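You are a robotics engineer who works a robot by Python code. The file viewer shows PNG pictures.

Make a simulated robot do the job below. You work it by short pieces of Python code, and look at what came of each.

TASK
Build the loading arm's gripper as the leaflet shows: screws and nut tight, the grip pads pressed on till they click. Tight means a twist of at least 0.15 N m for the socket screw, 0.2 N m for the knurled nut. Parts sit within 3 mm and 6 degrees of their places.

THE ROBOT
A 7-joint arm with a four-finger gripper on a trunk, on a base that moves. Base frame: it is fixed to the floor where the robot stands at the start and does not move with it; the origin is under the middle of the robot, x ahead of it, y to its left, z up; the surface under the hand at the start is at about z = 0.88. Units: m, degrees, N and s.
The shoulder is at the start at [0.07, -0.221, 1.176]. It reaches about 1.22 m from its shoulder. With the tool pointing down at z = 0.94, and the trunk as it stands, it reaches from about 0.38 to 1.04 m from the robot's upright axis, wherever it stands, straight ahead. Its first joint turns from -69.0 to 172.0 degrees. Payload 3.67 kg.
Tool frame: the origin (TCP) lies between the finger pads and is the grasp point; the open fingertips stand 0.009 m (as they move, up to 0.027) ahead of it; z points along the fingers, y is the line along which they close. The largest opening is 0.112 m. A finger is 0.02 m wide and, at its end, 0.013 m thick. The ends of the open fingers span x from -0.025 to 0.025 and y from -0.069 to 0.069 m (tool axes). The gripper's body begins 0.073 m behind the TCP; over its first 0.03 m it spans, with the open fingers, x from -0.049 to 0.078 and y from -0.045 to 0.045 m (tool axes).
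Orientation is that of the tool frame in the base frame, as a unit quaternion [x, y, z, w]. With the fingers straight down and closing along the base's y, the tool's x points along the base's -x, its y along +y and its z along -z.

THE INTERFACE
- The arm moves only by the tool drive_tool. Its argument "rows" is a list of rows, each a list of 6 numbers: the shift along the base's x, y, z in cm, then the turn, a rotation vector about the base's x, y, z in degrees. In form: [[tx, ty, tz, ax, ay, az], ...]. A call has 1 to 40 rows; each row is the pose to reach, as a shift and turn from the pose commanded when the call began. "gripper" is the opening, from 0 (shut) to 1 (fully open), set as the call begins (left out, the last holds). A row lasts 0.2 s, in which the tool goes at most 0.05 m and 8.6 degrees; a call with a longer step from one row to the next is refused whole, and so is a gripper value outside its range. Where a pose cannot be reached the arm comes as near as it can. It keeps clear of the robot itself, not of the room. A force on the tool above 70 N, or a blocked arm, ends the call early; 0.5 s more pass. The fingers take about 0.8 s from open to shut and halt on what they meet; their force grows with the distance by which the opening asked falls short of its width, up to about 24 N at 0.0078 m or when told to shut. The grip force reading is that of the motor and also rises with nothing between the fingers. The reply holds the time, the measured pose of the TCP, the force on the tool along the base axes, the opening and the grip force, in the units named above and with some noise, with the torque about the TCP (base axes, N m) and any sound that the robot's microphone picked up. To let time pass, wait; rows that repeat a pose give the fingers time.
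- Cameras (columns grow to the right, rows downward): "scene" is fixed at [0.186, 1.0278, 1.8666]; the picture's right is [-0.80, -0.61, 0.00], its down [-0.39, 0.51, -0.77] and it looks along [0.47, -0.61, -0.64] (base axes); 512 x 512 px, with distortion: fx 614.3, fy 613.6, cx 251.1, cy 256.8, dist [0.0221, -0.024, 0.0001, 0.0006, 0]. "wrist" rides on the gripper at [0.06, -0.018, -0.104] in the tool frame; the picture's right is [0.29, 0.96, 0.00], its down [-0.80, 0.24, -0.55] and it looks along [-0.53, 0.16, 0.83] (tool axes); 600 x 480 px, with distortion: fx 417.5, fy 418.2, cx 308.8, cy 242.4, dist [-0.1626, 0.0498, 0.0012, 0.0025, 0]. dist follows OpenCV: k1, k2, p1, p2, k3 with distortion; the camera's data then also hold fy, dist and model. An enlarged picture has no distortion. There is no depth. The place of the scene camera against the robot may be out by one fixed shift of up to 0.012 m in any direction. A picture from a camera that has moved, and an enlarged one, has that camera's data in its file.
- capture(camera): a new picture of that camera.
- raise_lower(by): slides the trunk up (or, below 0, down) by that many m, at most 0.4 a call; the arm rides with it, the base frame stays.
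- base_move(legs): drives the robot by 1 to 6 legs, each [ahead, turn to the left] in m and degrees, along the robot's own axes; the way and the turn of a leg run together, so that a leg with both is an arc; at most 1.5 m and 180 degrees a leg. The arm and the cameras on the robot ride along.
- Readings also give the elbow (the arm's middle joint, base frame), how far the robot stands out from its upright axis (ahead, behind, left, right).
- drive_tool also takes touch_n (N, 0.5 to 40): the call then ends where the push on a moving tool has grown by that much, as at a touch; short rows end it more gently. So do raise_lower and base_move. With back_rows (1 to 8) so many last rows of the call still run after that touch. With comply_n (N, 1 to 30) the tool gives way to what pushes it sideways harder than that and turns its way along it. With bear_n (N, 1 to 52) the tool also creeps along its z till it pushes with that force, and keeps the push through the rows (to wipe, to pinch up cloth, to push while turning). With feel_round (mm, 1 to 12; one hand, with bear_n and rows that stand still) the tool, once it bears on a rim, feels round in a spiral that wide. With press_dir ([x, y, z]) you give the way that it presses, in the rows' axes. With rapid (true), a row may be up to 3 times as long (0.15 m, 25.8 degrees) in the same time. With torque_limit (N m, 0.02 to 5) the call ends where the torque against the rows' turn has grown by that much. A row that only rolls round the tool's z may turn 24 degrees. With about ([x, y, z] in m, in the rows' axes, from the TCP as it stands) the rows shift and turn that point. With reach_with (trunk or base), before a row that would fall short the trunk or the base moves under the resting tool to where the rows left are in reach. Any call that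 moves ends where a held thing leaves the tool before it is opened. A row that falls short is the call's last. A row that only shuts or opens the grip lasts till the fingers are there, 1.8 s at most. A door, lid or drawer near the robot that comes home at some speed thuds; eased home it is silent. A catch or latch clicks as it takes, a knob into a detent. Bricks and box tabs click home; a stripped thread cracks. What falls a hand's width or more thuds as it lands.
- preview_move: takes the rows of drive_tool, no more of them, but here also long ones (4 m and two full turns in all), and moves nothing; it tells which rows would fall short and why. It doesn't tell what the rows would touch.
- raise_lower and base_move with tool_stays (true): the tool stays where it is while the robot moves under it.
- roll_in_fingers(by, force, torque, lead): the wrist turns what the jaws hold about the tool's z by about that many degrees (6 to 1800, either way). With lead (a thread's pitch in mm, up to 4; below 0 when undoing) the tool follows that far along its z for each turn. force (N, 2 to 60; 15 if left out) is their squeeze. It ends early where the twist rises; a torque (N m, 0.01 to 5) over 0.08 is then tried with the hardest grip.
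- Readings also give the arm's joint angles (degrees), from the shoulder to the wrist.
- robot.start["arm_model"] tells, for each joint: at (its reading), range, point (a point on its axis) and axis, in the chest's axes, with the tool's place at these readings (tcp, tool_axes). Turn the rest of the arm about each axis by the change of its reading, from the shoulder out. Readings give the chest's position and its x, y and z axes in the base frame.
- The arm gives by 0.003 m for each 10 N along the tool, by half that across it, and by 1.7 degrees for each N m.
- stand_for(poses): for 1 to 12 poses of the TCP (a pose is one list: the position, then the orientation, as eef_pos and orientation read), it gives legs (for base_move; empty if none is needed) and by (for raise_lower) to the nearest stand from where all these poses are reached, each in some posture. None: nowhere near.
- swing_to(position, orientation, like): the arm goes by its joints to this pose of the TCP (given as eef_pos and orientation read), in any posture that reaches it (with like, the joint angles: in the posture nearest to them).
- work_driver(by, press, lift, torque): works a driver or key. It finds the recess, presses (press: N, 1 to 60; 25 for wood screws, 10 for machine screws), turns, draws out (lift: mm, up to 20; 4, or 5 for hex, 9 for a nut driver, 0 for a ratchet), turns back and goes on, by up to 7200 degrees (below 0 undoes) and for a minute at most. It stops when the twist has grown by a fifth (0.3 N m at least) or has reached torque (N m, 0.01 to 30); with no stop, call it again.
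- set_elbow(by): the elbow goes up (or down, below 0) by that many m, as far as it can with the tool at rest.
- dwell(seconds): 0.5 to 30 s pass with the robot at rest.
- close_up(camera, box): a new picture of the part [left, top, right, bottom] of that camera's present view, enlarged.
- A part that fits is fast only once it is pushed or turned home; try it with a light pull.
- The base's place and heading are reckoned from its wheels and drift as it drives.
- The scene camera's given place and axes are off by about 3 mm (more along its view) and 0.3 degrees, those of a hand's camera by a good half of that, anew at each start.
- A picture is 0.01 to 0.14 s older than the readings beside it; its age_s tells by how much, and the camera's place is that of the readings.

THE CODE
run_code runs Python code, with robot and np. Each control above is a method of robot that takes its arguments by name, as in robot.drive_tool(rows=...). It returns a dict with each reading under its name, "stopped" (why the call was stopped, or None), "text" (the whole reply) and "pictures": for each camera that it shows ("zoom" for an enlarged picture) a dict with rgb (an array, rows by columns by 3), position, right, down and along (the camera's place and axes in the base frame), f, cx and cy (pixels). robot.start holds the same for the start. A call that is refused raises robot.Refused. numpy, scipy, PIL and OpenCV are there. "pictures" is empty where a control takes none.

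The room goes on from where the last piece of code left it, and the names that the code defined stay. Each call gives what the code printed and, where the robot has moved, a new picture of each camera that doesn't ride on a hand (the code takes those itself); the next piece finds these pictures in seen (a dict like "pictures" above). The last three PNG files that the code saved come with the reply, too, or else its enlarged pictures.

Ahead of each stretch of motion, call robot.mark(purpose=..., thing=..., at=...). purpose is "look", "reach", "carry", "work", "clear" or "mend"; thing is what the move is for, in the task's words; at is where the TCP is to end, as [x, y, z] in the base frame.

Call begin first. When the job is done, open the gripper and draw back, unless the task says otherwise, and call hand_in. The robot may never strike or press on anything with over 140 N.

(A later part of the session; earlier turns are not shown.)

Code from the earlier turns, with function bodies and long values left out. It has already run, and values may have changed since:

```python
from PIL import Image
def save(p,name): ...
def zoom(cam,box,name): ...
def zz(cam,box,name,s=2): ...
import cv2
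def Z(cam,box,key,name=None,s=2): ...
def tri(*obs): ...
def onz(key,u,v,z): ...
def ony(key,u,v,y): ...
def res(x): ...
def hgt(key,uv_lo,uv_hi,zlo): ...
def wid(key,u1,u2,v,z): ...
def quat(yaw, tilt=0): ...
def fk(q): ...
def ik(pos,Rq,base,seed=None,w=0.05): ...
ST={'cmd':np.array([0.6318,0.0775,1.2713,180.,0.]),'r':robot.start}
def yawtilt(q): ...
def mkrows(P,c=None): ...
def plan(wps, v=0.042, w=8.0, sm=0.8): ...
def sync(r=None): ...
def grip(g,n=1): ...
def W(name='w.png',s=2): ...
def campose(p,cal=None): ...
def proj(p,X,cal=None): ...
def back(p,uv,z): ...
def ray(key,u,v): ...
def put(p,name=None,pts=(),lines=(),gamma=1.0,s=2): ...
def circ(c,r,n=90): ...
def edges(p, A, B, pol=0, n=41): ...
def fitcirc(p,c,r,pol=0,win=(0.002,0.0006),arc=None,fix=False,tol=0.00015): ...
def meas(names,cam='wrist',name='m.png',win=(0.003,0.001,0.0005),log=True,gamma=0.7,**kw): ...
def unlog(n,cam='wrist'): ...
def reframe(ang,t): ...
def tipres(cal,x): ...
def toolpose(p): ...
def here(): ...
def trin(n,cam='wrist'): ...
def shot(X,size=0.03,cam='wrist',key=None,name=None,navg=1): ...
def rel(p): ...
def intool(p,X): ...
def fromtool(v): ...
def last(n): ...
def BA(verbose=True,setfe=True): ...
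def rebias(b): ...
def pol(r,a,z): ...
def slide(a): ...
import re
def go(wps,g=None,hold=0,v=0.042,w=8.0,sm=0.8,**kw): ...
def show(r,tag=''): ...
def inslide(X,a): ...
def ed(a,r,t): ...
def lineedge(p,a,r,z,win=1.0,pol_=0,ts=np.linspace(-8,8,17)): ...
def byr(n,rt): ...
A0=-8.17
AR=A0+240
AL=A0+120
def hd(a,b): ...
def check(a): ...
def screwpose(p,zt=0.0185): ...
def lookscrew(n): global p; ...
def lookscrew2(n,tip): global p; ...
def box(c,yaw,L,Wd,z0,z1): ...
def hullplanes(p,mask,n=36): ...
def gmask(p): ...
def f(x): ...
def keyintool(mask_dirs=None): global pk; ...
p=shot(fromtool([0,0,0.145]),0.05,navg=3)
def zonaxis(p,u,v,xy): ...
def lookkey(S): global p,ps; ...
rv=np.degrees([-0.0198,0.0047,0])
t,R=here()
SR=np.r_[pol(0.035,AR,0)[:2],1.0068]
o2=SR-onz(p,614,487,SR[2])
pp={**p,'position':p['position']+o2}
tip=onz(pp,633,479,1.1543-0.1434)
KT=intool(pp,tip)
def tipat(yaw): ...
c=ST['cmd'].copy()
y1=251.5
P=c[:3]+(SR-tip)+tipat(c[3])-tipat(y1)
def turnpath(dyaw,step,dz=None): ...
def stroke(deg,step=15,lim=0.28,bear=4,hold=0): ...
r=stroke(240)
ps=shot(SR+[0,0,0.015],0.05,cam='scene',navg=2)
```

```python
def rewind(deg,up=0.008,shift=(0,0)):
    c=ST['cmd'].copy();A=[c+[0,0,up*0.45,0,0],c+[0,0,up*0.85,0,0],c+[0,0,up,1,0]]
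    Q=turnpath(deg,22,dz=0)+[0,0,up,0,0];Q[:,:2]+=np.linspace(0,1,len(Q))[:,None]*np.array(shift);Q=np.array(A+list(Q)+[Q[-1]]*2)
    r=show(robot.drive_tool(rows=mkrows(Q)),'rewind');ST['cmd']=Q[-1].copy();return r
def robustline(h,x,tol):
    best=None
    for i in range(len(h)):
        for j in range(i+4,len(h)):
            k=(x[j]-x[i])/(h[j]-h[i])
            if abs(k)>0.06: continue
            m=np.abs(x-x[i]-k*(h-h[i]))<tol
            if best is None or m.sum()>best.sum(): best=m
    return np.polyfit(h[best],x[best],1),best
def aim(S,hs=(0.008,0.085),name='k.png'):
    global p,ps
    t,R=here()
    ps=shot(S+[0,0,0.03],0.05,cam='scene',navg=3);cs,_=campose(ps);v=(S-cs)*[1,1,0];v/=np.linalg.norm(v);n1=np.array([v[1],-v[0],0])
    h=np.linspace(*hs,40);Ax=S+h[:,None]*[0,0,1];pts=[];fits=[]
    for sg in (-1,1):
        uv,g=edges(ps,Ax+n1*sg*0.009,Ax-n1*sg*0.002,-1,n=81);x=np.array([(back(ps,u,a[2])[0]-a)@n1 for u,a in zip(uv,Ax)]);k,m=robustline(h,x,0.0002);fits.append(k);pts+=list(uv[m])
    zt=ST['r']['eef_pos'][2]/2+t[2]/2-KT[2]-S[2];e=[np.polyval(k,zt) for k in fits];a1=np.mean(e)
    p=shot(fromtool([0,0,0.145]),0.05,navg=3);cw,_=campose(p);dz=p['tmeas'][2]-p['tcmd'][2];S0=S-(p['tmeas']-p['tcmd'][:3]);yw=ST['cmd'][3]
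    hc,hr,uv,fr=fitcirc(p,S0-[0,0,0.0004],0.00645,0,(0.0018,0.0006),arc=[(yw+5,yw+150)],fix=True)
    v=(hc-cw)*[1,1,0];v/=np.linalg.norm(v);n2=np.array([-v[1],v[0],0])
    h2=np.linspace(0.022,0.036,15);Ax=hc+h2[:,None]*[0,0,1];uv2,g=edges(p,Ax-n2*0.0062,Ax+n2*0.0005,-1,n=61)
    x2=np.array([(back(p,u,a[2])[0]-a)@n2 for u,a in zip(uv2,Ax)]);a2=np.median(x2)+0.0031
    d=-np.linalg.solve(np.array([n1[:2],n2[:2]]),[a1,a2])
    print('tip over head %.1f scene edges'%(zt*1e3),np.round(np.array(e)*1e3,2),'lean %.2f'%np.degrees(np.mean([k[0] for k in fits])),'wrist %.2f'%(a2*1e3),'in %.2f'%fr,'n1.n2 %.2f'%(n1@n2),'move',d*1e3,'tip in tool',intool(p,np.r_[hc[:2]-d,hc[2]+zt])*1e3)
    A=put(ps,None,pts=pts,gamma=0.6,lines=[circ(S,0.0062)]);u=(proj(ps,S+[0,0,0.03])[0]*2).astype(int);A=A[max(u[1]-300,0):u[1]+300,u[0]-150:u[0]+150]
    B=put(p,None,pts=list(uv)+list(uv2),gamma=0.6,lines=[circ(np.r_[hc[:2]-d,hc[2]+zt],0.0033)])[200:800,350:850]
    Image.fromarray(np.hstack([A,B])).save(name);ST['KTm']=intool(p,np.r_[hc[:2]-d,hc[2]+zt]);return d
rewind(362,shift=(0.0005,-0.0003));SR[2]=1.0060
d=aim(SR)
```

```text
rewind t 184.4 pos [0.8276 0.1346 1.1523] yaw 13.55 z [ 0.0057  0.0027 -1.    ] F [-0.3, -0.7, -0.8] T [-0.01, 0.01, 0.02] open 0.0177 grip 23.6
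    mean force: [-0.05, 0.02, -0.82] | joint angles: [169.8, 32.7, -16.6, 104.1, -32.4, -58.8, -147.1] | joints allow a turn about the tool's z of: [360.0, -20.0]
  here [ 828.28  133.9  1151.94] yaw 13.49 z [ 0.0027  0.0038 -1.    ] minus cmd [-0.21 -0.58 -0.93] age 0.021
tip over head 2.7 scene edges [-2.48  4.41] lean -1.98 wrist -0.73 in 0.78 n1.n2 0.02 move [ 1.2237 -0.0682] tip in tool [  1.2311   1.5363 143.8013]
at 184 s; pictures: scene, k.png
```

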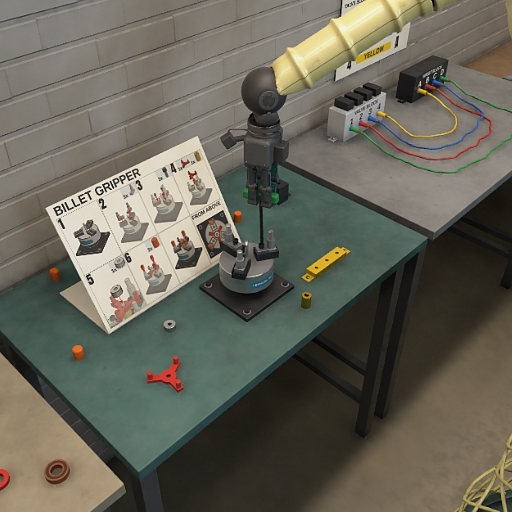

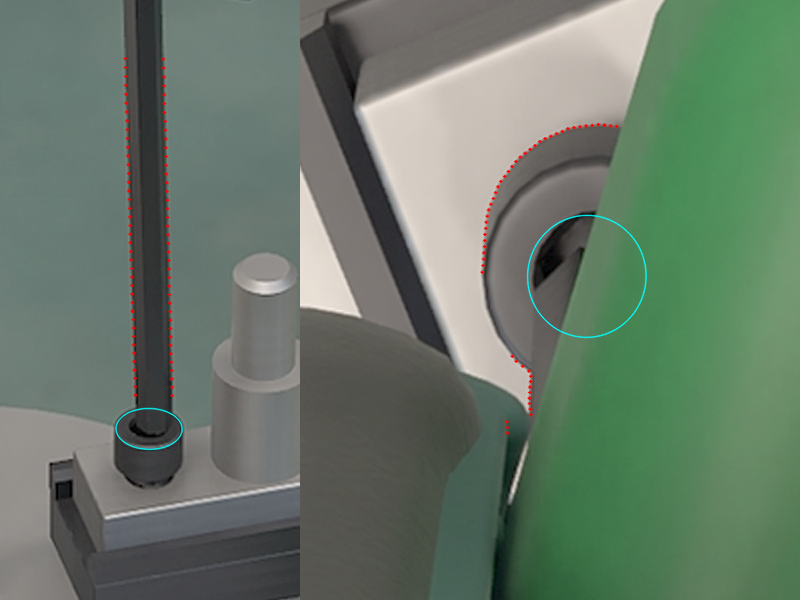

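```python
import inspect
def aim(S,hs=(0.008,0.085),name='k.png'):
    global p,ps
    t,R=here()
    ps=shot(S+[0,0,0.03],0.05,cam='scene',navg=3);cs,_=campose(ps);v=(S-cs)*[1,1,0];v/=np.linalg.norm(v);n1=np.array([v[1],-v[0],0])
    h=np.linspace(*hs,40);Ax=S+h[:,None]*[0,0,1];pts=[];fits=[]
    for sg in (-1,1):
        uv,g=edges(ps,Ax+n1*sg*0.009,Ax-n1*sg*0.002,-1,n=81);x=np.array([(back(ps,u,a[2])[0]-a)@n1 for u,a in zip(uv,Ax)]);k,m=robustline(h,x,0.0002);fits.append(k);pts+=list(uv[m])
    zt=ST['r']['eef_pos'][2]/2+t[2]/2-KT[2]-S[2];e=[np.polyval(k,zt) for k in fits];a1=np.mean(e)
    p=shot(fromtool([0,0,0.145]),0.05,navg=3);cw,_=campose(p);S0=S-(p['tmeas']-p['tcmd'][:3]);yw=ST['cmd'][3]
    hc,hr,uv,fr=fitcirc(p,S0-[0,0,0.0077],0.0065,1,(0.002,0.0006),arc=[(yw+5,yw+105)],fix=True);hc=hc+[0,0,0.0077]
    v=(hc-cw)*[1,1,0];v/=np.linalg.norm(v);n2=np.array([-v[1],v[0],0]);t2,R2=toolpose(p);tp=t2+R2@KT
    h2=np.linspace(0.02,0.03,11);Ax=tp+h2[:,None]*[0,0,1];uv2,g=edges(p,Ax-n2*0.0052,Ax-n2*0.0005,-1,n=61)
    x2=np.array([(back(p,u,a[2])[0]-hc)@n2 for u,a in zip(uv2,Ax)]);a2=np.percentile(x2,65)+0.0031+0.0002
    d=-np.linalg.solve(np.array([n1[:2],n2[:2]]),[a1,a2]);ST['KTm']=intool(p,np.r_[hc[:2]-d,hc[2]+zt]);ST['zt']=zt
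    print('tip over head %.1f scene edges'%(zt*1e3),np.round(np.array(e)*1e3,2),'lean %.2f'%np.degrees(np.mean([k[0] for k in fits])),'wrist %.2f'%(a2*1e3),'in %.2f'%fr,'n1.n2 %.2f'%(n1@n2),'move',d*1e3,'tip in tool',ST['KTm']*1e3)
    A=put(ps,None,pts=pts,gamma=0.6,lines=[circ(S,0.0062)]);u=(proj(ps,S+[0,0,0.03])[0]*2).astype(int);A=A[max(u[1]-300,0):u[1]+300,u[0]-150:u[0]+150]
    B=put(p,None,pts=list(uv)+list(uv2),gamma=0.6,lines=[circ(np.r_[hc[:2]-d,hc[2]+zt],0.0033)])[200:800,350:850]
    Image.fromarray(np.hstack([A,B])).save(name);return d
def seat(S,d,dyaw=0):
    c=ST['cmd'].copy();y=c[3]+dyaw;P=c[:3]+np.r_[d,0]+tipat(c[3])-tipat(y)
    r=go([[*P,y,0,0.001],[P[0],P[1],P[2]-ST['zt']-0.0052,y,0,0.002]],sm=0.2,touch_n=5)
    t,R=here();dep=S[2]-((t[2]+r['eef_pos'][2])/2-KT[2]);print('depth %.1f'%(dep*1e3));return dep
d=aim(SR);KT[:2]=ST['KTm'][:2]
if seat(SR,d)>0.002:
    r=stroke(360)
    if not r['stopped']:
        SR[2]-=0.00125;rewind(360);d=aim(SR)
```

```text
here [ 828.28  133.9  1151.94] yaw 13.49 z [ 0.0027  0.0038 -1.    ] minus cmd [-0.21 -0.58 -0.93] age 0.021
tip over head 2.7 scene edges [-2.48  4.41] lean -1.98 wrist -0.51 in 1.00 n1.n2 0.03 move [1.0953 0.1172] tip in tool [ -0.2129   2.246  143.395 ]
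 t 185.8 pos [0.8281 0.1348 1.1459] yaw 13.55 z [ 0.0097  0.0032 -0.9999] F [2.1, -1.0, 3.2] T [-0.11, -0.16, 0.03] open 0.0177 grip 23.8
    joint angles: [169.5, 32.7, -16.7, 104.5, -32.8, -58.0, -146.7] | joints allow a turn about the tool's z of: [360.0, -20.0]
  here [ 829.34  134.22 1147.  ] yaw 13.55 z [ 0.0078  0.0026 -1.    ] minus cmd [-0.24 -0.38  2.05] age 0.041
depth 2.9
stroke t 191.4 pos [0.8291 0.1364 1.1456] yaw 13.44 z [ 0.0095  0.0051 -0.9999] F [2.3, 0.9, 3.1] T [0.0, -0.26, 0.02] open 0.0177 grip 23.8
    joint angles: [124.6, -15.1, -73.6, 104.5, 59.1, -76.6, 138.8] | joints allow a turn about the tool's z of: [40.0, -360.0]
rewind t 196.4 pos [0.8297 0.1346 1.1514] yaw 13.67 z [-0.0042  0.0015 -1.    ] F [0.3, 0.7, -0.1] T [0.03, -0.01, -0.02] open 0.0177 grip 23.9
    mean force: [-0.03, 0.27, -0.44] | joint angles: [169.7, 33.0, -16.5, 103.7, -32.3, -59.2, -147.3] | joints allow a turn about the tool's z of: [360.0, -20.0]
  here [ 830.    134.79 1151.9 ] yaw 13.72 z [-0.0042  0.0038 -1.    ] minus cmd [ 0.41  0.19 -0.77] age 0.023
tip over head 3.5 scene edges [-2.63  4.25] lean -2.31 wrist -1.36 in 1.00 n1.n2 0.04 move [ 1.4643 -0.6843] tip in tool [ -0.8951   1.2184 143.3983]
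at 196 s; pictures: scene, k.png
```

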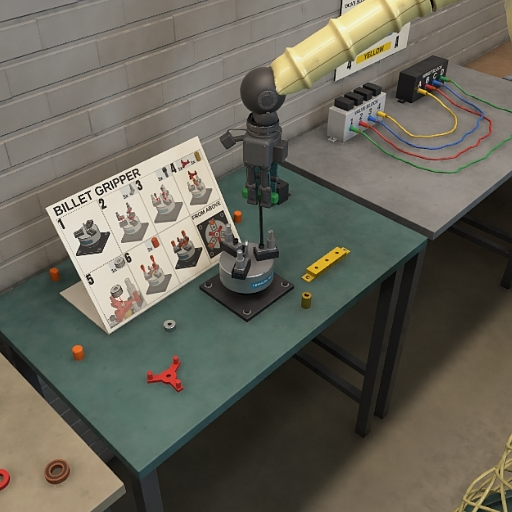

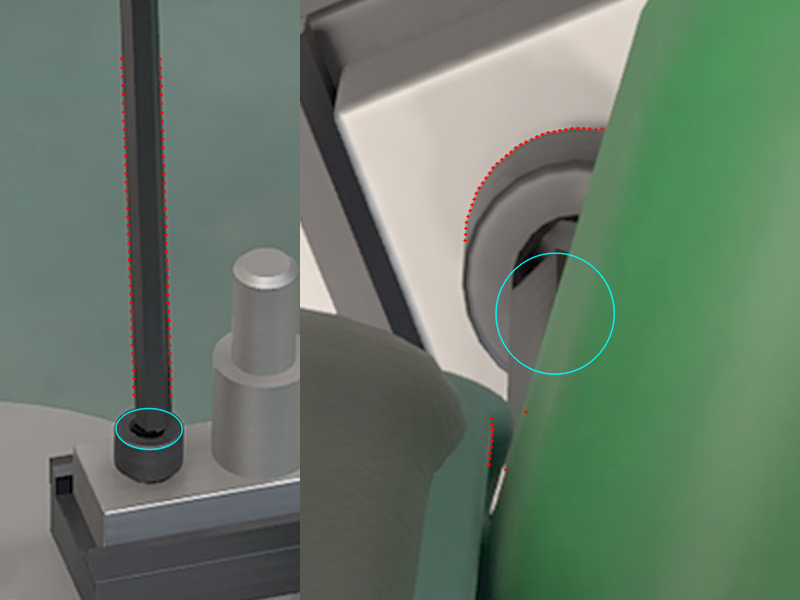

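```python
AIMH=[0.013,0.019]
def aim(S,hs=(0.008,0.085),name='k.png'):
    global p,ps
    t,R=here()
    ps=shot(S+[0,0,0.03],0.05,cam='scene',navg=3);cs,_=campose(ps);v=(S-cs)*[1,1,0];v/=np.linalg.norm(v);n1=np.array([v[1],-v[0],0])
    h=np.linspace(*hs,40);Ax=S+h[:,None]*[0,0,1];pts=[];fits=[]
    for sg in (-1,1):
        uv,g=edges(ps,Ax+n1*sg*0.009,Ax-n1*sg*0.002,-1,n=81);x=np.array([(back(ps,u,a[2])[0]-a)@n1 for u,a in zip(uv,Ax)]);k,m=robustline(h,x,0.0002);fits.append(k);pts+=list(uv[m])
    zt=ST['r']['eef_pos'][2]/2+t[2]/2-KT[2]-S[2];e=[np.polyval(k,zt) for k in fits];a1=np.mean(e)
    p=shot(fromtool([0,0,0.145]),0.05,navg=3);cw,_=campose(p);S0=S-(p['tmeas']-p['tcmd'][:3]);yw=ST['cmd'][3]
    hc,hr,uv,fr=fitcirc(p,S0-[0,0,0.0077],0.0065,1,(0.002,0.0006),arc=[(yw+5,yw+105)],fix=True);hc=hc+[0,0,0.0077]
    v=(hc-cw)*[1,1,0];v/=np.linalg.norm(v);n2=np.array([-v[1],v[0],0]);t2,R2=toolpose(p);tp=t2+R2@KT
    h2=np.linspace(*AIMH,11);Ax=tp+h2[:,None]*[0,0,1];uv2,g=edges(p,Ax-n2*0.0052,Ax-n2*0.0005,-1,n=61)
    x2=np.array([(back(p,u,a[2])[0]-hc)@n2 for u,a in zip(uv2,Ax)]);a2=np.percentile(x2,60)+0.0031+0.0001
    d=-np.linalg.solve(np.array([n1[:2],n2[:2]]),[a1,a2]);ST['KTm']=intool(p,np.r_[hc[:2]-d,hc[2]+zt]);ST['zt']=zt
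    ST['aimok']=abs(e[1]-e[0]-0.0066)<0.0007 and fr>0.6 and np.linalg.norm(d)<0.003 and np.median(np.abs(x2-np.median(x2)))<0.00015
    print('tip over head %.1f scene edges'%(zt*1e3),np.round(np.array(e)*1e3,2),'lean %.2f'%np.degrees(np.mean([k[0] for k in fits])),'wrist %.2f'%(a2*1e3),'in %.2f'%fr,'n1.n2 %.2f'%(n1@n2),'move',d*1e3,'tip in tool',ST['KTm']*1e3,'ok',ST['aimok'])
    A=put(ps,None,pts=pts,gamma=0.6,lines=[circ(S,0.0062)]);u=(proj(ps,S+[0,0,0.03])[0]*2).astype(int);A=A[max(u[1]-300,0):u[1]+300,u[0]-150:u[0]+150]
    B=put(p,None,pts=list(uv)+list(uv2),gamma=0.6,lines=[circ(np.r_[hc[:2]-d,hc[2]+zt],0.0033)])[200:800,350:850]
    Image.fromarray(np.hstack([A,B])).save(name);return d
d=aim(SR,name='k0.png');KT[:2]=ST['KTm'][:2]
if ST['aimok'] and seat(SR,d*0.85)>0.002:
    r=stroke(360)
    if not r['stopped']:
        SR[2]-=0.00125;rewind(360);d=aim(SR)
```

```text
here [ 830.    134.79 1151.9 ] yaw 13.72 z [-0.0042  0.0038 -1.    ] minus cmd [ 0.41  0.19 -0.77] age 0.023
tip over head 3.5 scene edges [-2.63  4.25] lean -2.31 wrist -0.72 in 1.00 n1.n2 0.04 move [ 1.0949 -0.1533] tip in tool [ -0.6612   1.8216 143.3961] ok True
 t 197.8 pos [0.8308 0.1352 1.1453] yaw 13.55 z [-0.0022  0.0018 -1.    ] F [0.2, -0.3, 3.1] T [-0.07, -0.07, 0.03] open 0.0177 grip 23.6
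    joint angles: [169.2, 33.1, -16.5, 103.9, -32.6, -58.6, -147.1] | joints allow a turn about the tool's z of: [360.0, -20.0]
  here [ 830.91  134.99 1145.56] yaw 13.58 z [-0.0014  0.0036 -1.    ] minus cmd [0.39 0.53 1.59] age 0.044
depth 2.7
stroke t 203.3 pos [0.83   0.1362 1.1426] yaw 13.55 z [ 0.0126 -0.0045 -0.9999] F [0.4, -0.1, 3.3] T [-0.05, -0.11, -0.01] open 0.0177 grip 23.9
    joint angles: [124.3, -15.2, -73.5, 104.3, 58.9, -76.4, 139.0] | joints allow a turn about the tool's z of: [40.0, -360.0]
rewind t 208.0 pos [0.831  0.136  1.1501] yaw 13.78 z [-0.0005  0.004  -1.    ] F [-1.6, 0.4, -0.8] T [-0.02, 0.04, 0.01] open 0.0177 grip 24.2
    mean force: [0.25, -0.21, -0.92] | joint angles: [169.6, 33.2, -16.3, 103.7, -32.7, -59.3, -147.1] | joints allow a turn about the tool's z of: [360.0, -20.0]
  here [ 831.68  134.11 1150.53] yaw 13.71 z [-0.0024  0.003  -1.    ] minus cmd [ 1.16 -0.35  0.92] age 0.04
tip over head 3.4 scene edges [-2.25  4.64] lean -2.65 wrist -0.06 in 1.00 n1.n2 0.05 move [1.0525 0.5856] tip in tool [ -1.5116   2.0709 143.3937] ok False
at 208 s; pictures: scene, k0.png, k.png
```

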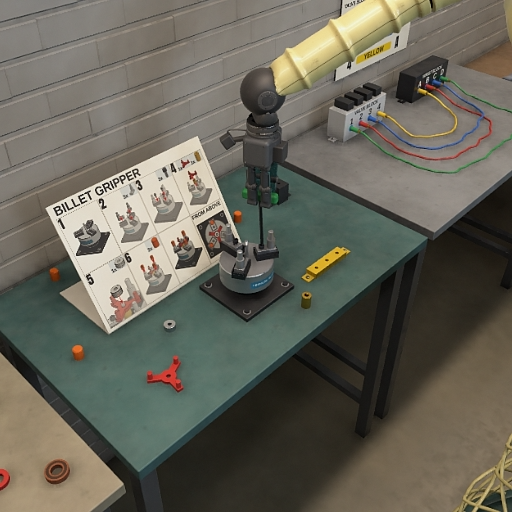

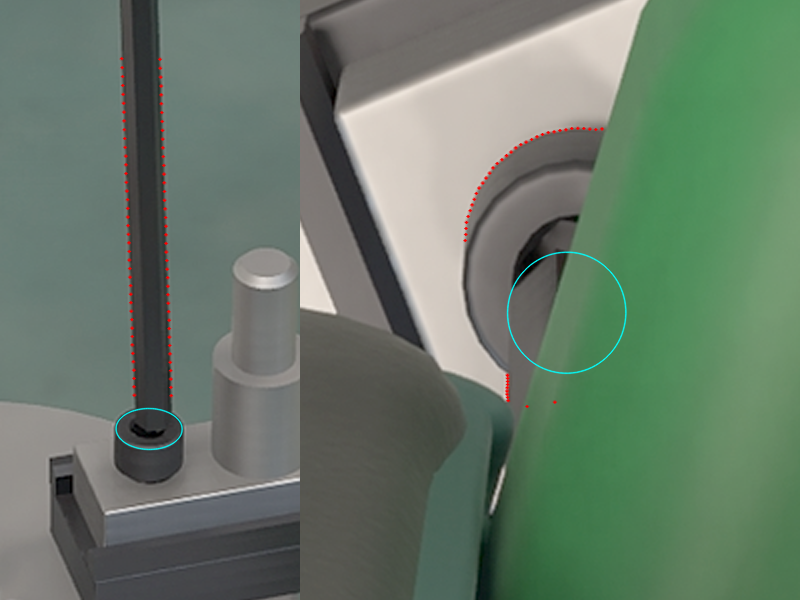

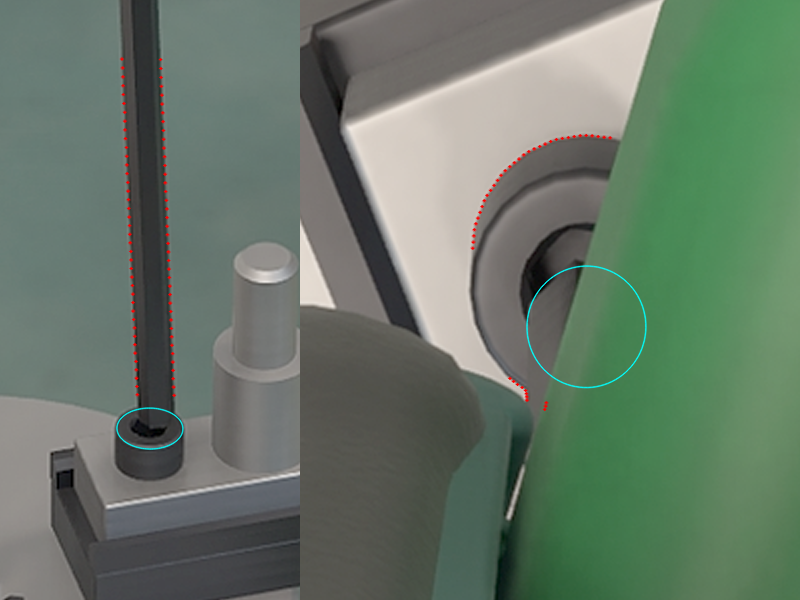

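```python
KT[:2]=ST['KTm'][:2]
if seat(SR,d*0.9)>0.002:
    r=stroke(300,step=8,lim=0.28,bear=6)
    here();ps=shot(SR+[0,0,0.015],0.05,cam='scene',navg=2);put(ps,'b.png',gamma=0.6,lines=[circ(np.r_[SR[:2],1.0028],0.0062)])
```

```text
t 209.8 pos [0.8304 0.135  1.1433] yaw 13.55 z [ 0.0057  0.0027 -1.    ] F [0.5, -1.2, 3.6] T [-0.09, -0.08, -0.01] open 0.0177 grip 24.2
    joint angles: [169.2, 33.3, -16.4, 104.0, -33.0, -58.4, -146.8] | joints allow a turn about the tool's z of: [360.0, -20.0]
  here [ 829.69  135.65 1144.6 ] yaw 13.55 z [ 0.0025  0.002  -1.    ] minus cmd [-1.77  0.66  3.61] age 0.029
depth 2.9
stroke t 218.0 pos [0.8291 0.1344 1.1417] yaw 73.90 z [ 0.0036  0.0052 -1.    ] F [0.8, -1.8, 4.1] T [0.1, -0.13, 0.28] open 0.0177 grip 23.7
    joint angles: [132.0, -12.1, -64.9, 104.3, 51.5, -69.9, 83.4] | joints allow a turn about the tool's z of: [100.0, -320.0]
  here [ 829.72  135.62 1143.96] yaw 74.05 z [ 0.0011  0.0039 -1.    ] minus cmd [0.8  0.95 3.49] age 0.02
at 218 s; pictures: scene, b.png
```

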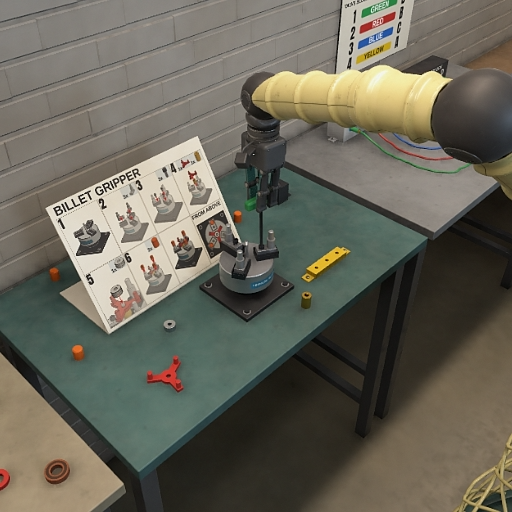

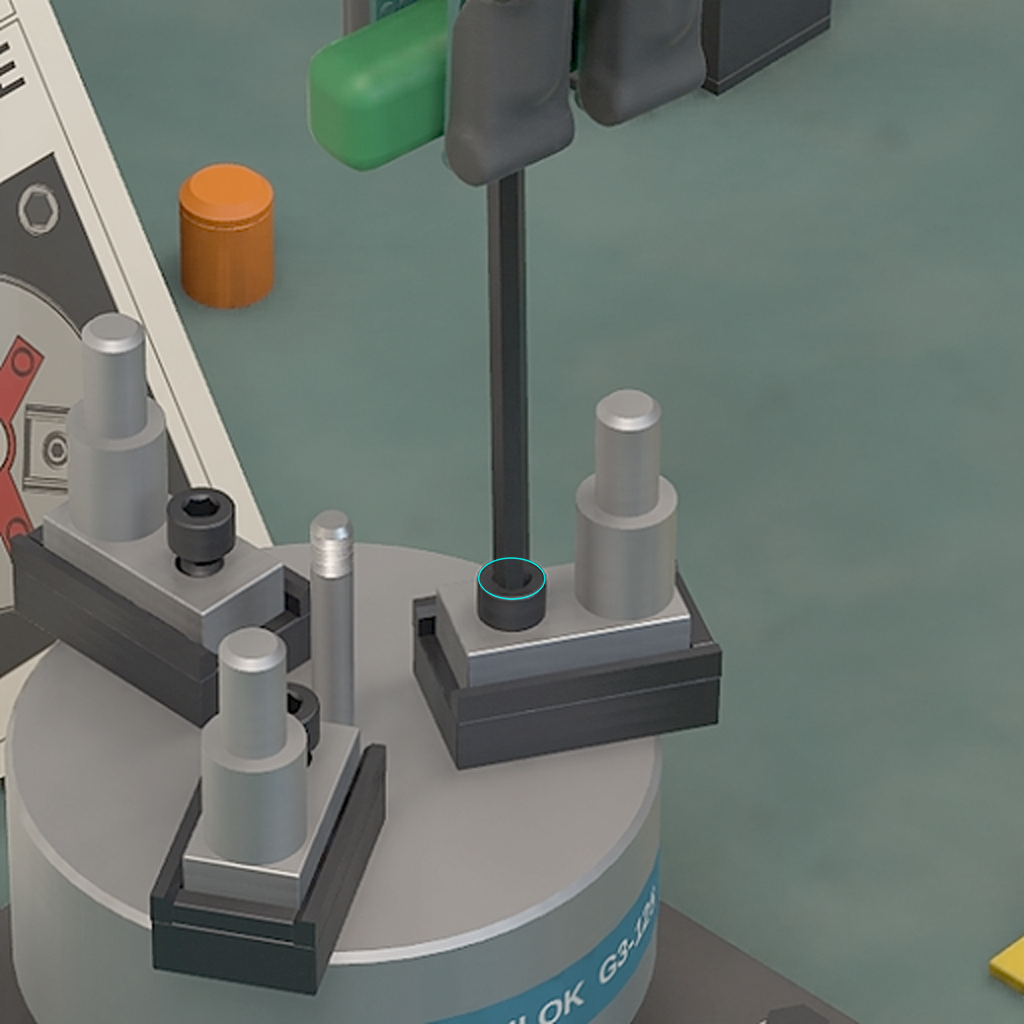

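```python
SF=np.r_[pol(0.035,A0,0)[:2],1.0079];SL=np.r_[pol(0.035,AL,0)[:2],1.0075]
def topview(p,S,half=0.009,n=400,gamma=0.5):
    g=np.linspace(-half,half,n);X,Y=np.meshgrid(g,-g);uv=proj(p,np.c_[X.ravel()+S[0],Y.ravel()+S[1],np.full(n*n,S[2])]).reshape(n,n,2).astype(np.float32)
    im=cv2.remap(p['rgb'],uv[...,0],uv[...,1],cv2.INTER_CUBIC);return (255*(im/255.)**gamma).astype(np.uint8)
ims=[[topview(shot(S,0.03,cam=cam,navg=4),S) for S in (SF,SL)] for cam in ('scene','wrist')]
Image.fromarray(np.vstack([np.hstack(i) for i in ims])).save('a.png')
```

```text
at 218 s; pictures: a.png
```

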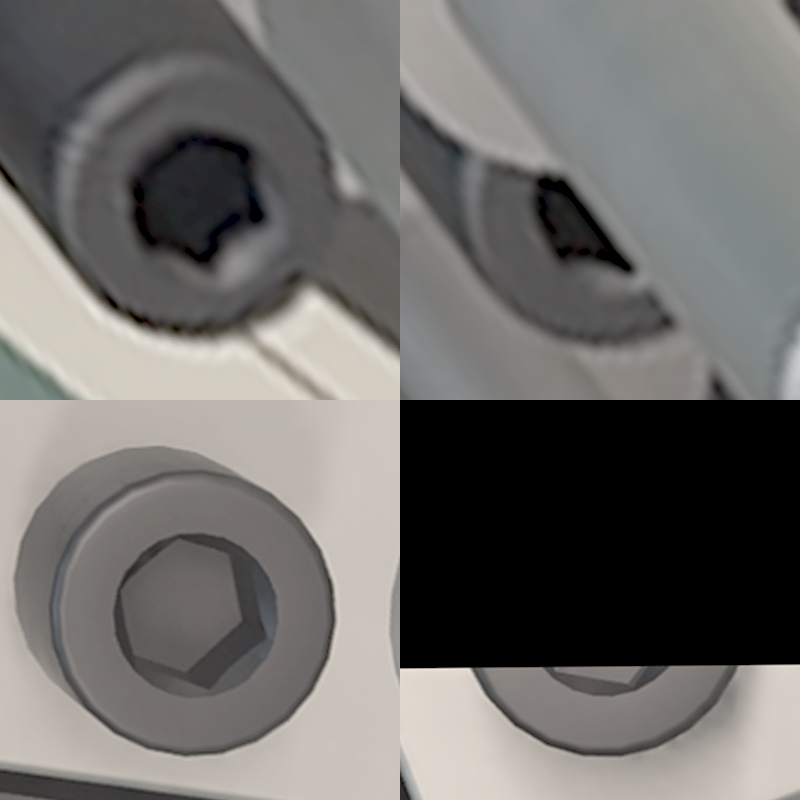

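```python
def nextscrew(S,yaw,via=None):
    c=ST['cmd'].copy();c[2]+=0.001;ST['cmd']=c.copy();z=S[2]+KT[2]+0.0045
    A=[c+[0,0,0.001,2.5,0],c+[0,0,0.005,3,0],c+[0,0,0.011,3,0]];e=np.r_[(S-tipat(yaw))[:2],z,yaw,0];s0=c+[0,0,z+0.002-c[2],6,0]
    n=int(np.ceil((yaw-s0[3])/22))+1;w=np.ones(n);w[0]=w[-1]=0.5;k=np.cumsum(w)/w.sum();Q=s0+(e-s0)*k[:,None]
    if via is not None: Q[:,:2]+=np.sin(np.pi*k)[:,None]*via
    Q=np.array(A+[s0]+list(Q)+[e]*2);r=show(robot.drive_tool(rows=mkrows(Q)),'next');ST['cmd']=e.copy();return r
robot.mark(purpose='carry',thing='hex key to the far socket screw',at=[0.888,0.158,1.156])
nextscrew(SF,371.5,via=ed(A0-60,5,0));d=aim(SF)
```

```text
Traceback (most recent call last):
  File "code67", line 9, in <module>
    nextscrew(SF,371.5,via=ed(A0-60,5,0));d=aim(SF)
    ~~~~~~~~~^^^^^^^^^^^^^^^^^^^^^^^^^^^^
  File "code67", line 7, in nextscrew
    Q=np.array(A+[s0]+list(Q)+[e]*2);r=show(robot.drive_tool(rows=mkrows(Q)),'next');ST['cmd']=e.copy();return r
                                            ~~~~~~~~~~~~~~~~^^^^^^^^^^^^^^^^
Refused: row 5 steps farther than a row can; nothing moved
at 218 s; pictures: scene
```

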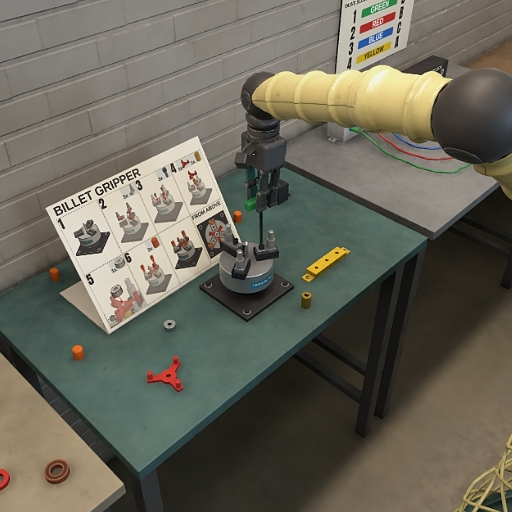

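```python
def nextscrew(S,yaw,via):
    c=ST['cmd'].copy();z=S[2]+KT[2]+0.0045;T0_=c[:3]+tipat(c[3])
    A=[c+[0,0,0.001,2.5,0],c+[0,0,0.006,3,0],c+[0,0,0.012,5,0]]
    for i,k in enumerate((0.03,0.2,0.5,0.8,1.0)):
        y=c[3]+5+8*(i+1);xy=T0_[:2]+(S-T0_)[:2]*k+np.sin(np.pi*k)*via-tipat(y)[:2];A.append(np.r_[xy,z+0.002*(k<1),y,0])
    ST['cmd']=A[-1];Q=turnpath(yaw-A[-1][3],22,dz=0);ST['cmd']=c
    Q=np.array(A+list(Q)+[Q[-1]]*2);r=show(robot.drive_tool(rows=mkrows(Q)),'next');ST['cmd']=Q[-1].copy();return r
nextscrew(SF,371.5,via=ed(A0-60,5,0));d=aim(SF)
```

```text
next t 223.0 pos [0.8866 0.1598 1.1544] yaw 11.48 z [-0.0002  0.002  -1.    ] F [0.5, -0.5, -1.5] T [-0.01, -0.03, 0.0] open 0.0177 grip 23.5
    mean force: [0.2, -0.36, -0.44] | joint angles: [163.9, 37.4, -10.6, 94.2, -35.4, -64.2, -144.8] | joints allow a turn about the tool's z of: [360.0, -40.0]
  here [ 886.38  160.32 1155.28] yaw 11.65 z [-0.0022  0.0015 -1.    ] minus cmd [-1.44  1.63 -0.52] age 0.035
tip over head 3.5 scene edges [-3.94  2.9 ] lean -2.58 wrist -1.62 in 0.82 n1.n2 0.10 move [ 0.5631 -1.5656] tip in tool [ -0.6646   2.6384 143.395 ] ok False
at 223 s; pictures: scene, k.png
```

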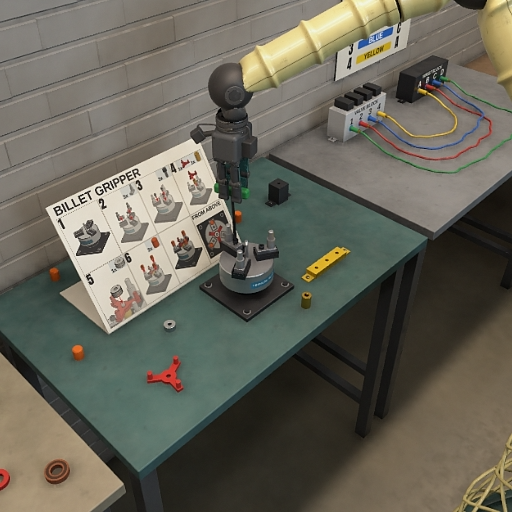

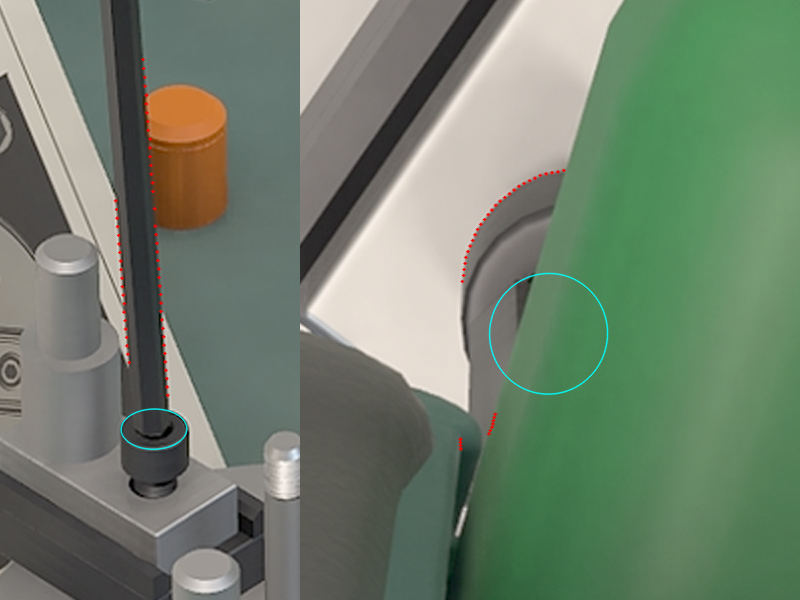

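```python
def aim(S,hs=(0.008,0.085),name='k.png'):
    global p,ps
    t,R=here()
    ps=shot(S+[0,0,0.03],0.05,cam='scene',navg=3);cs,_=campose(ps);v=(S-cs)*[1,1,0];v/=np.linalg.norm(v);n1=np.array([v[1],-v[0],0])
    h=np.linspace(*hs,40);Ax=S+h[:,None]*[0,0,1];pts=[];fits=[]
    for sg in (-1,1):
        uv,g=edges(ps,Ax+n1*sg*0.009,Ax-n1*sg*0.002,-1,n=81);x=np.array([(back(ps,u,a[2])[0]-a)@n1 for u,a in zip(uv,Ax)]);k,m=robustline(h,x,0.0002);fits.append(k);pts+=list(uv[m])
    zt=ST['r']['eef_pos'][2]/2+t[2]/2-KT[2]-S[2];e=[np.polyval(k,zt) for k in fits];a1=np.mean(e)
    p=shot(fromtool([0,0,0.145]),0.05,navg=3);cw,_=campose(p);S0=S-(p['tmeas']-p['tcmd'][:3]);yw=ST['cmd'][3]
    hc,hr,uv,fr=fitcirc(p,S0-[0,0,0.0077],0.0065,1,(0.002,0.0006),arc=[(yw+5,yw+105)],fix=True);hc=hc+[0,0,0.0077]
    v=(hc-cw)*[1,1,0];v/=np.linalg.norm(v);n2=np.array([-v[1],v[0],0])
    Ax=hc+np.linspace(0.003,0.011,50)[:,None]*v;uv2,g=edges(p,Ax-n2*0.0066,Ax+n2*0.001,-1,n=91);Y=back(p,uv2,hc[2])-hc;im=p['rgb'].astype(float)
    ins=np.array([im[int(round(b)),int(round(a))+3] for a,b in uv2]);ok=(np.linalg.norm(Y,axis=1)>0.0067)&(ins[:,1]<ins[:,0]*1.08)&(g>0.6*g.max());x2=Y@n2
    cnt=np.array([(ok&(np.abs(x2-x)<0.00007)).sum() for x in x2])*ok;m=ok&(np.abs(x2-x2[cnt.argmax()])<0.00007)
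    a2=np.median(x2[m])*0.9+0.0032 if m.any() else 0
    d=-np.linalg.solve(np.array([n1[:2],n2[:2]]),[a1,a2]);ST['KTm']=intool(p,np.r_[hc[:2]-d,hc[2]+zt]);ST['zt']=zt
    ST['aimok']=abs(e[1]-e[0]-0.0066)<0.0007 and fr>0.6 and np.linalg.norm(d)<0.0035 and m.sum()>=3
    print('tip over head %.1f scene edges'%(zt*1e3),np.round(np.array(e)*1e3,2),'lean %.2f'%np.degrees(np.mean([k[0] for k in fits])),'wrist %.2f'%(a2*1e3),m.sum(),'in %.2f'%fr,'move',d*1e3,'tip in tool',ST['KTm']*1e3,'ok',ST['aimok'])
    A=put(ps,None,pts=pts,gamma=0.6,lines=[circ(S,0.0062)]);u=(proj(ps,S+[0,0,0.03])[0]*2).astype(int);A=A[max(u[1]-300,0):u[1]+300,u[0]-150:u[0]+150]
    B=put(p,None,pts=list(uv)+list(uv2[m]),gamma=0.6,lines=[circ(np.r_[hc[:2]-d,hc[2]+zt],0.0033)])[200:800,350:850]
    Image.fromarray(np.hstack([A,B])).save(name);return d
def stroke(deg,step=15,lim=0.28,bear=4,hold=0,bias=0):
    Q=turnpath(-deg,step);c0=ST['cmd'].copy();k=np.arange(1,len(Q)+1)/len(Q)
    for q,kk in zip(Q,np.clip(np.sin(np.pi*k)*2,0,1)): q[:2]-=ed(q[3],bias*kk,0)
    Q=np.array(list(Q)+[Q[-1]]*hold)
    r=show(robot.drive_tool(rows=mkrows(Q),bear_n=bear,torque_limit=lim),'stroke')
    ST['cmd']=Q[-1].copy()
    if r['stopped']:
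        k=int(re.search(r'row (\d+)',r['stopped']).group(1))-1;y=yawtilt(r['orientation'])[0];y=Q[k][3]+(y-Q[k][3]+180)%360-180
        ST['cmd']=np.r_[c0[:3]+tipat(c0[3])-tipat(y),y,0]
    ST['cmd'][2]=r['eef_pos'][2]-0.0003*r['force'][2]
    return r
robot.mark(purpose='work',thing='far socket screw, tightened with the hex key',at=[0.888,0.158,1.143])
d=aim(SF,name='k0.png')
if ST['aimok']:
  KT[:2]=ST['KTm'][:2]
  if seat(SF,d*0.9)>0.002:
    r=stroke(360,bias=1.5)
    if not r['stopped']:
        SF[2]-=0.00125;rewind(362);d=aim(SF)
```

```text
here [ 886.38  160.32 1155.28] yaw 11.65 z [-0.0022  0.0015 -1.    ] minus cmd [-1.44  1.63 -0.52] age 0.035
tip over head 3.5 scene edges [-3.94  2.9 ] lean -2.58 wrist -2.59 9 in 0.82 move [ 1.1583 -2.3297] tip in tool [ -1.0945   1.7705 143.3965] ok True
 t 225.0 pos [0.8874 0.157  1.1473] yaw 11.48 z [-0.0004  0.004  -1.    ] F [-0.3, -0.3, -1.4] T [0.0, 0.01, 0.0] open 0.0177 grip 23.6
    joint angles: [163.6, 37.7, -10.7, 94.2, -35.6, -63.7, -144.9] | joints allow a turn about the tool's z of: [360.0, -40.0] | stopped in row 8: the force on the tool changed by as much as was asked; the commanded pose now lies on the row's line, as far along as the tool got
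  here [ 888.94  156.97 1147.4 ] yaw 11.57 z [-0.0013  0.0022 -1.    ] minus cmd [0.07 0.38 0.1 ] age 0.021
depth 3.9
stroke t 230.5 pos [0.8888 0.1581 1.1463] yaw 11.25 z [-0.0137 -0.0034 -0.9999] F [-2.7, -1.0, 4.0] T [-0.18, 0.37, -0.01] open 0.0177 grip 23.7
    joint angles: [123.8, -9.5, -71.0, 93.7, 56.2, -78.0, 147.3] | joints allow a turn about the tool's z of: [30.0, -360.0]
rewind t 235.3 pos [0.8894 0.1571 1.1534] yaw 13.55 z [ 0.0002 -0.002  -1.    ] F [0.3, -0.1, -1.1] T [0.04, 0.01, -0.02] open 0.0177 grip 23.6
    mean force: [-0.11, -0.18, -0.61] | joint angles: [164.7, 42.2, -6.4, 94.0, -41.8, -67.5, -142.6] | joints allow a turn about the tool's z of: [360.0, -40.0]
  here [ 889.33  158.75 1153.12] yaw 13.68 z [-0.0007 -0.0027 -1.    ] minus cmd [0.54 2.13 0.02] age 0.021
tip over head 3.2 scene edges [-5.09  1.72] lean -2.12 wrist 0.00 0 in 0.91 move [-1.4376 -0.8915] tip in tool [ -0.7347   0.5561 143.3998] ok False
at 235 s; pictures: scene, k0.png, k.png
```

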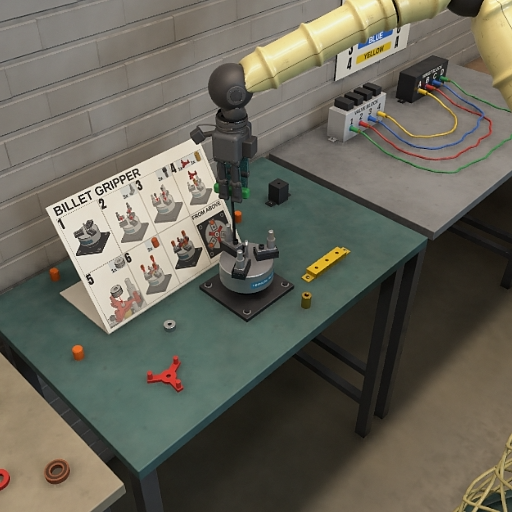

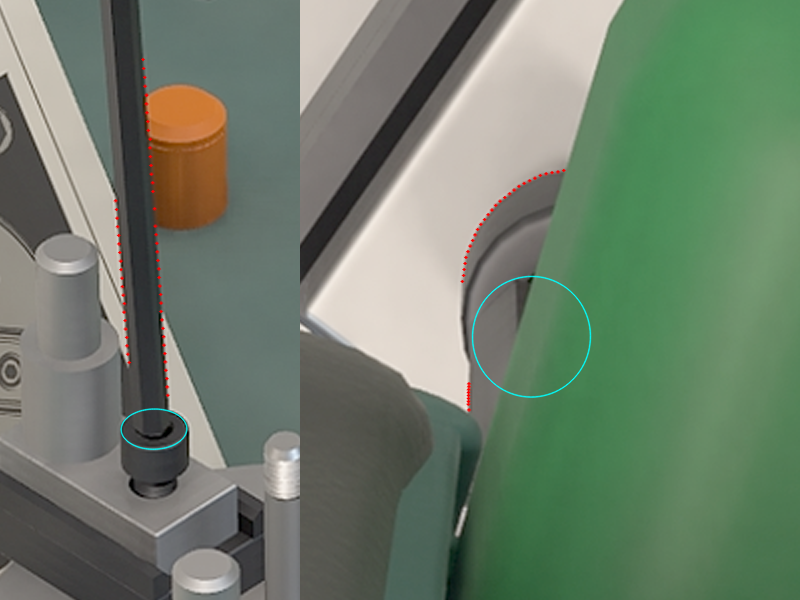

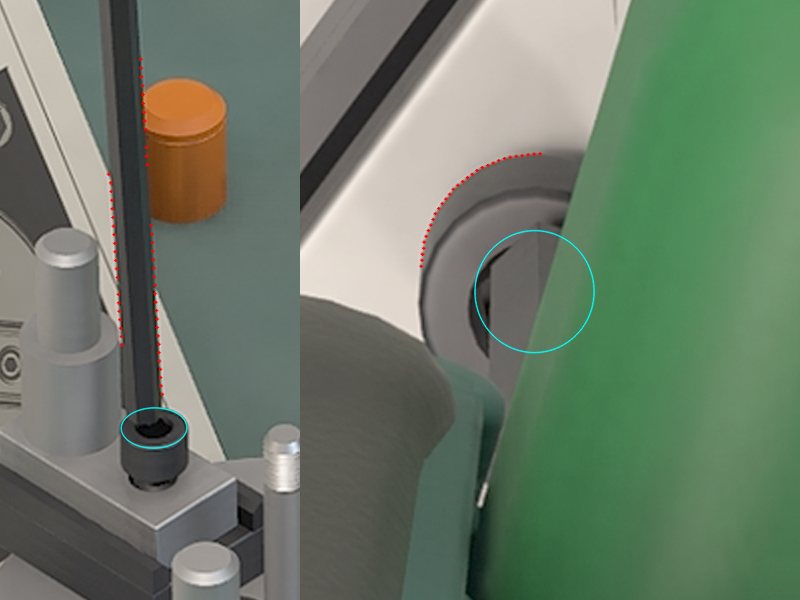

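```python
def aim2(S,right=None,**kw):
    d=aim(S,**kw);e=np.array([0.31,0.95,0])
    if not ST['aimok'] or right is not None or abs((KT-ST['KTm'])@e)>0.0009:
        k=(KT@e if right is None else right)-ST['KTm']@e;ST['KTm']=ST['KTm']+k*e;d=d-quat(ST['cmd'][3]).apply(k*e)[:2];print('  with the known tip: move',d*1e3,ST['KTm']*1e3)
    KT[:2]=ST['KTm'][:2];return d
d=aim2(SF,right=0.0011)
for i in range(2):
    if np.linalg.norm(d)>0.0035 or seat(SF,d*0.9)<0.002: break
    r=stroke(360,bias=1.0)
    if r['stopped']: break
    SF[2]-=0.00125;rewind(360);d=aim2(SF,name='k%d.png'%i)
```

```text
here [ 889.33  158.75 1153.12] yaw 13.68 z [-0.0007 -0.0027 -1.    ] minus cmd [0.54 2.13 0.02] age 0.021
tip over head 3.2 scene edges [-5.09  1.72] lean -2.12 wrist 0.00 0 in 0.91 move [-1.4373 -0.8913] tip in tool [ -0.7355   0.5563 143.3998] ok False
  with the known tip: move [-1.8556 -0.2106] [ -0.4877   1.3158 143.3998]
 t 236.9 pos [0.8874 0.1585 1.147 ] yaw 13.44 z [-0.0015 -0.0042 -1.    ] F [-0.2, -1.2, 3.1] T [-0.1, 0.07, 0.03] open 0.0177 grip 23.4
    joint angles: [164.3, 42.2, -6.5, 94.4, -41.9, -67.0, -142.3] | joints allow a turn about the tool's z of: [360.0, -40.0]
  here [ 886.71  158.35 1147.82] yaw 13.53 z [-0.003  -0.0049 -1.    ] minus cmd [-0.41  1.93  3.13] age 0.026
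depth 2.6
stroke t 242.3 pos [0.8851 0.1577 1.1459] yaw 13.55 z [ 0.0077  0.0029 -1.    ] F [-0.4, -1.0, 2.8] T [-0.09, 0.04, 0.01] open 0.0177 grip 23.5
    joint angles: [126.2, -9.3, -68.3, 95.0, 54.8, -74.6, 145.7] | joints allow a turn about the tool's z of: [30.0, -360.0]
rewind t 247.1 pos [0.8852 0.1582 1.1509] yaw 13.78 z [ 0.0015  0.0042 -1.    ] F [-0.6, 0.6, -1.3] T [-0.02, -0.01, 0.0] open 0.0177 grip 23.9
    mean force: [-0.08, 0.06, -0.64] | joint angles: [165.2, 44.8, -4.1, 94.3, -45.0, -69.1, -140.4] | joints allow a turn about the tool's z of: [360.0, -40.0]
  here [ 887.85  157.29 1153.03] yaw 13.78 z [-0.0001  0.0024 -1.    ] minus cmd [ 0.72  0.86 -0.03] age 0.023
tip over head 3.2 scene edges [-3.61  3.17] lean -2.22 wrist 0.00 0 in 0.94 move [-0.1867 -0.1187] tip in tool [ -0.4166   1.8927 143.394 ] ok False
  with the known tip: move [ 0.1116 -0.604 ] [ -0.5933   1.3512 143.394 ]
 t 248.6 pos [0.8875 0.1564 1.1446] yaw 13.67 z [ 0.0013  0.0062 -1.    ] F [0.2, -0.7, 3.6] T [0.06, 0.03, 0.01] open 0.0177 grip 23.4
    joint angles: [165.0, 45.1, -4.4, 94.6, -45.1, -68.4, -140.2] | joints allow a turn about the tool's z of: [360.0, -40.0]
  here [ 885.92  156.76 1146.8 ] yaw 13.60 z [-0.0014  0.0054 -1.    ] minus cmd [-1.31  0.88  2.11] age 0.043
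depth 3.1
stroke t 254.0 pos [0.8868 0.158  1.1441] yaw 13.33 z [ 0.0018  0.0022 -1.    ] F [-0.6, -0.1, 4.9] T [-0.03, 0.0, 0.03] open 0.0177 grip 23.5
    joint angles: [127.1, -8.7, -67.0, 94.6, 53.2, -74.1, 146.9] | joints allow a turn about the tool's z of: [30.0, -360.0]
rewind t 258.6 pos [0.8878 0.1561 1.1494] yaw 13.67 z [-0.0044  0.0035 -1.    ] F [-0.2, -0.3, -0.3] T [0.01, -0.01, 0.01] open 0.0177 grip 23.6
    mean force: [-0.06, -0.44, -0.43] | joint angles: [165.3, 46.3, -3.0, 94.3, -46.6, -70.1, -139.5] | joints allow a turn about the tool's z of: [360.0, -40.0]
  here [ 887.93  156.45 1150.43] yaw 13.74 z [-0.0059  0.0027 -1.    ] minus cmd [ 0.7   0.57 -0.2 ] age 0.023
tip over head 2.4 scene edges [-3.27  3.58] lean -2.25 wrist 0.00 0 in 1.00 move [0.1348 0.0812] tip in tool [ -0.8028   1.0154 143.399 ] ok False
  with the known tip: move [-0.0661  0.4081] [ -0.6838   1.3801 143.399 ]
at 259 s; pictures: scene, k.png, k0.png, k1.png
```

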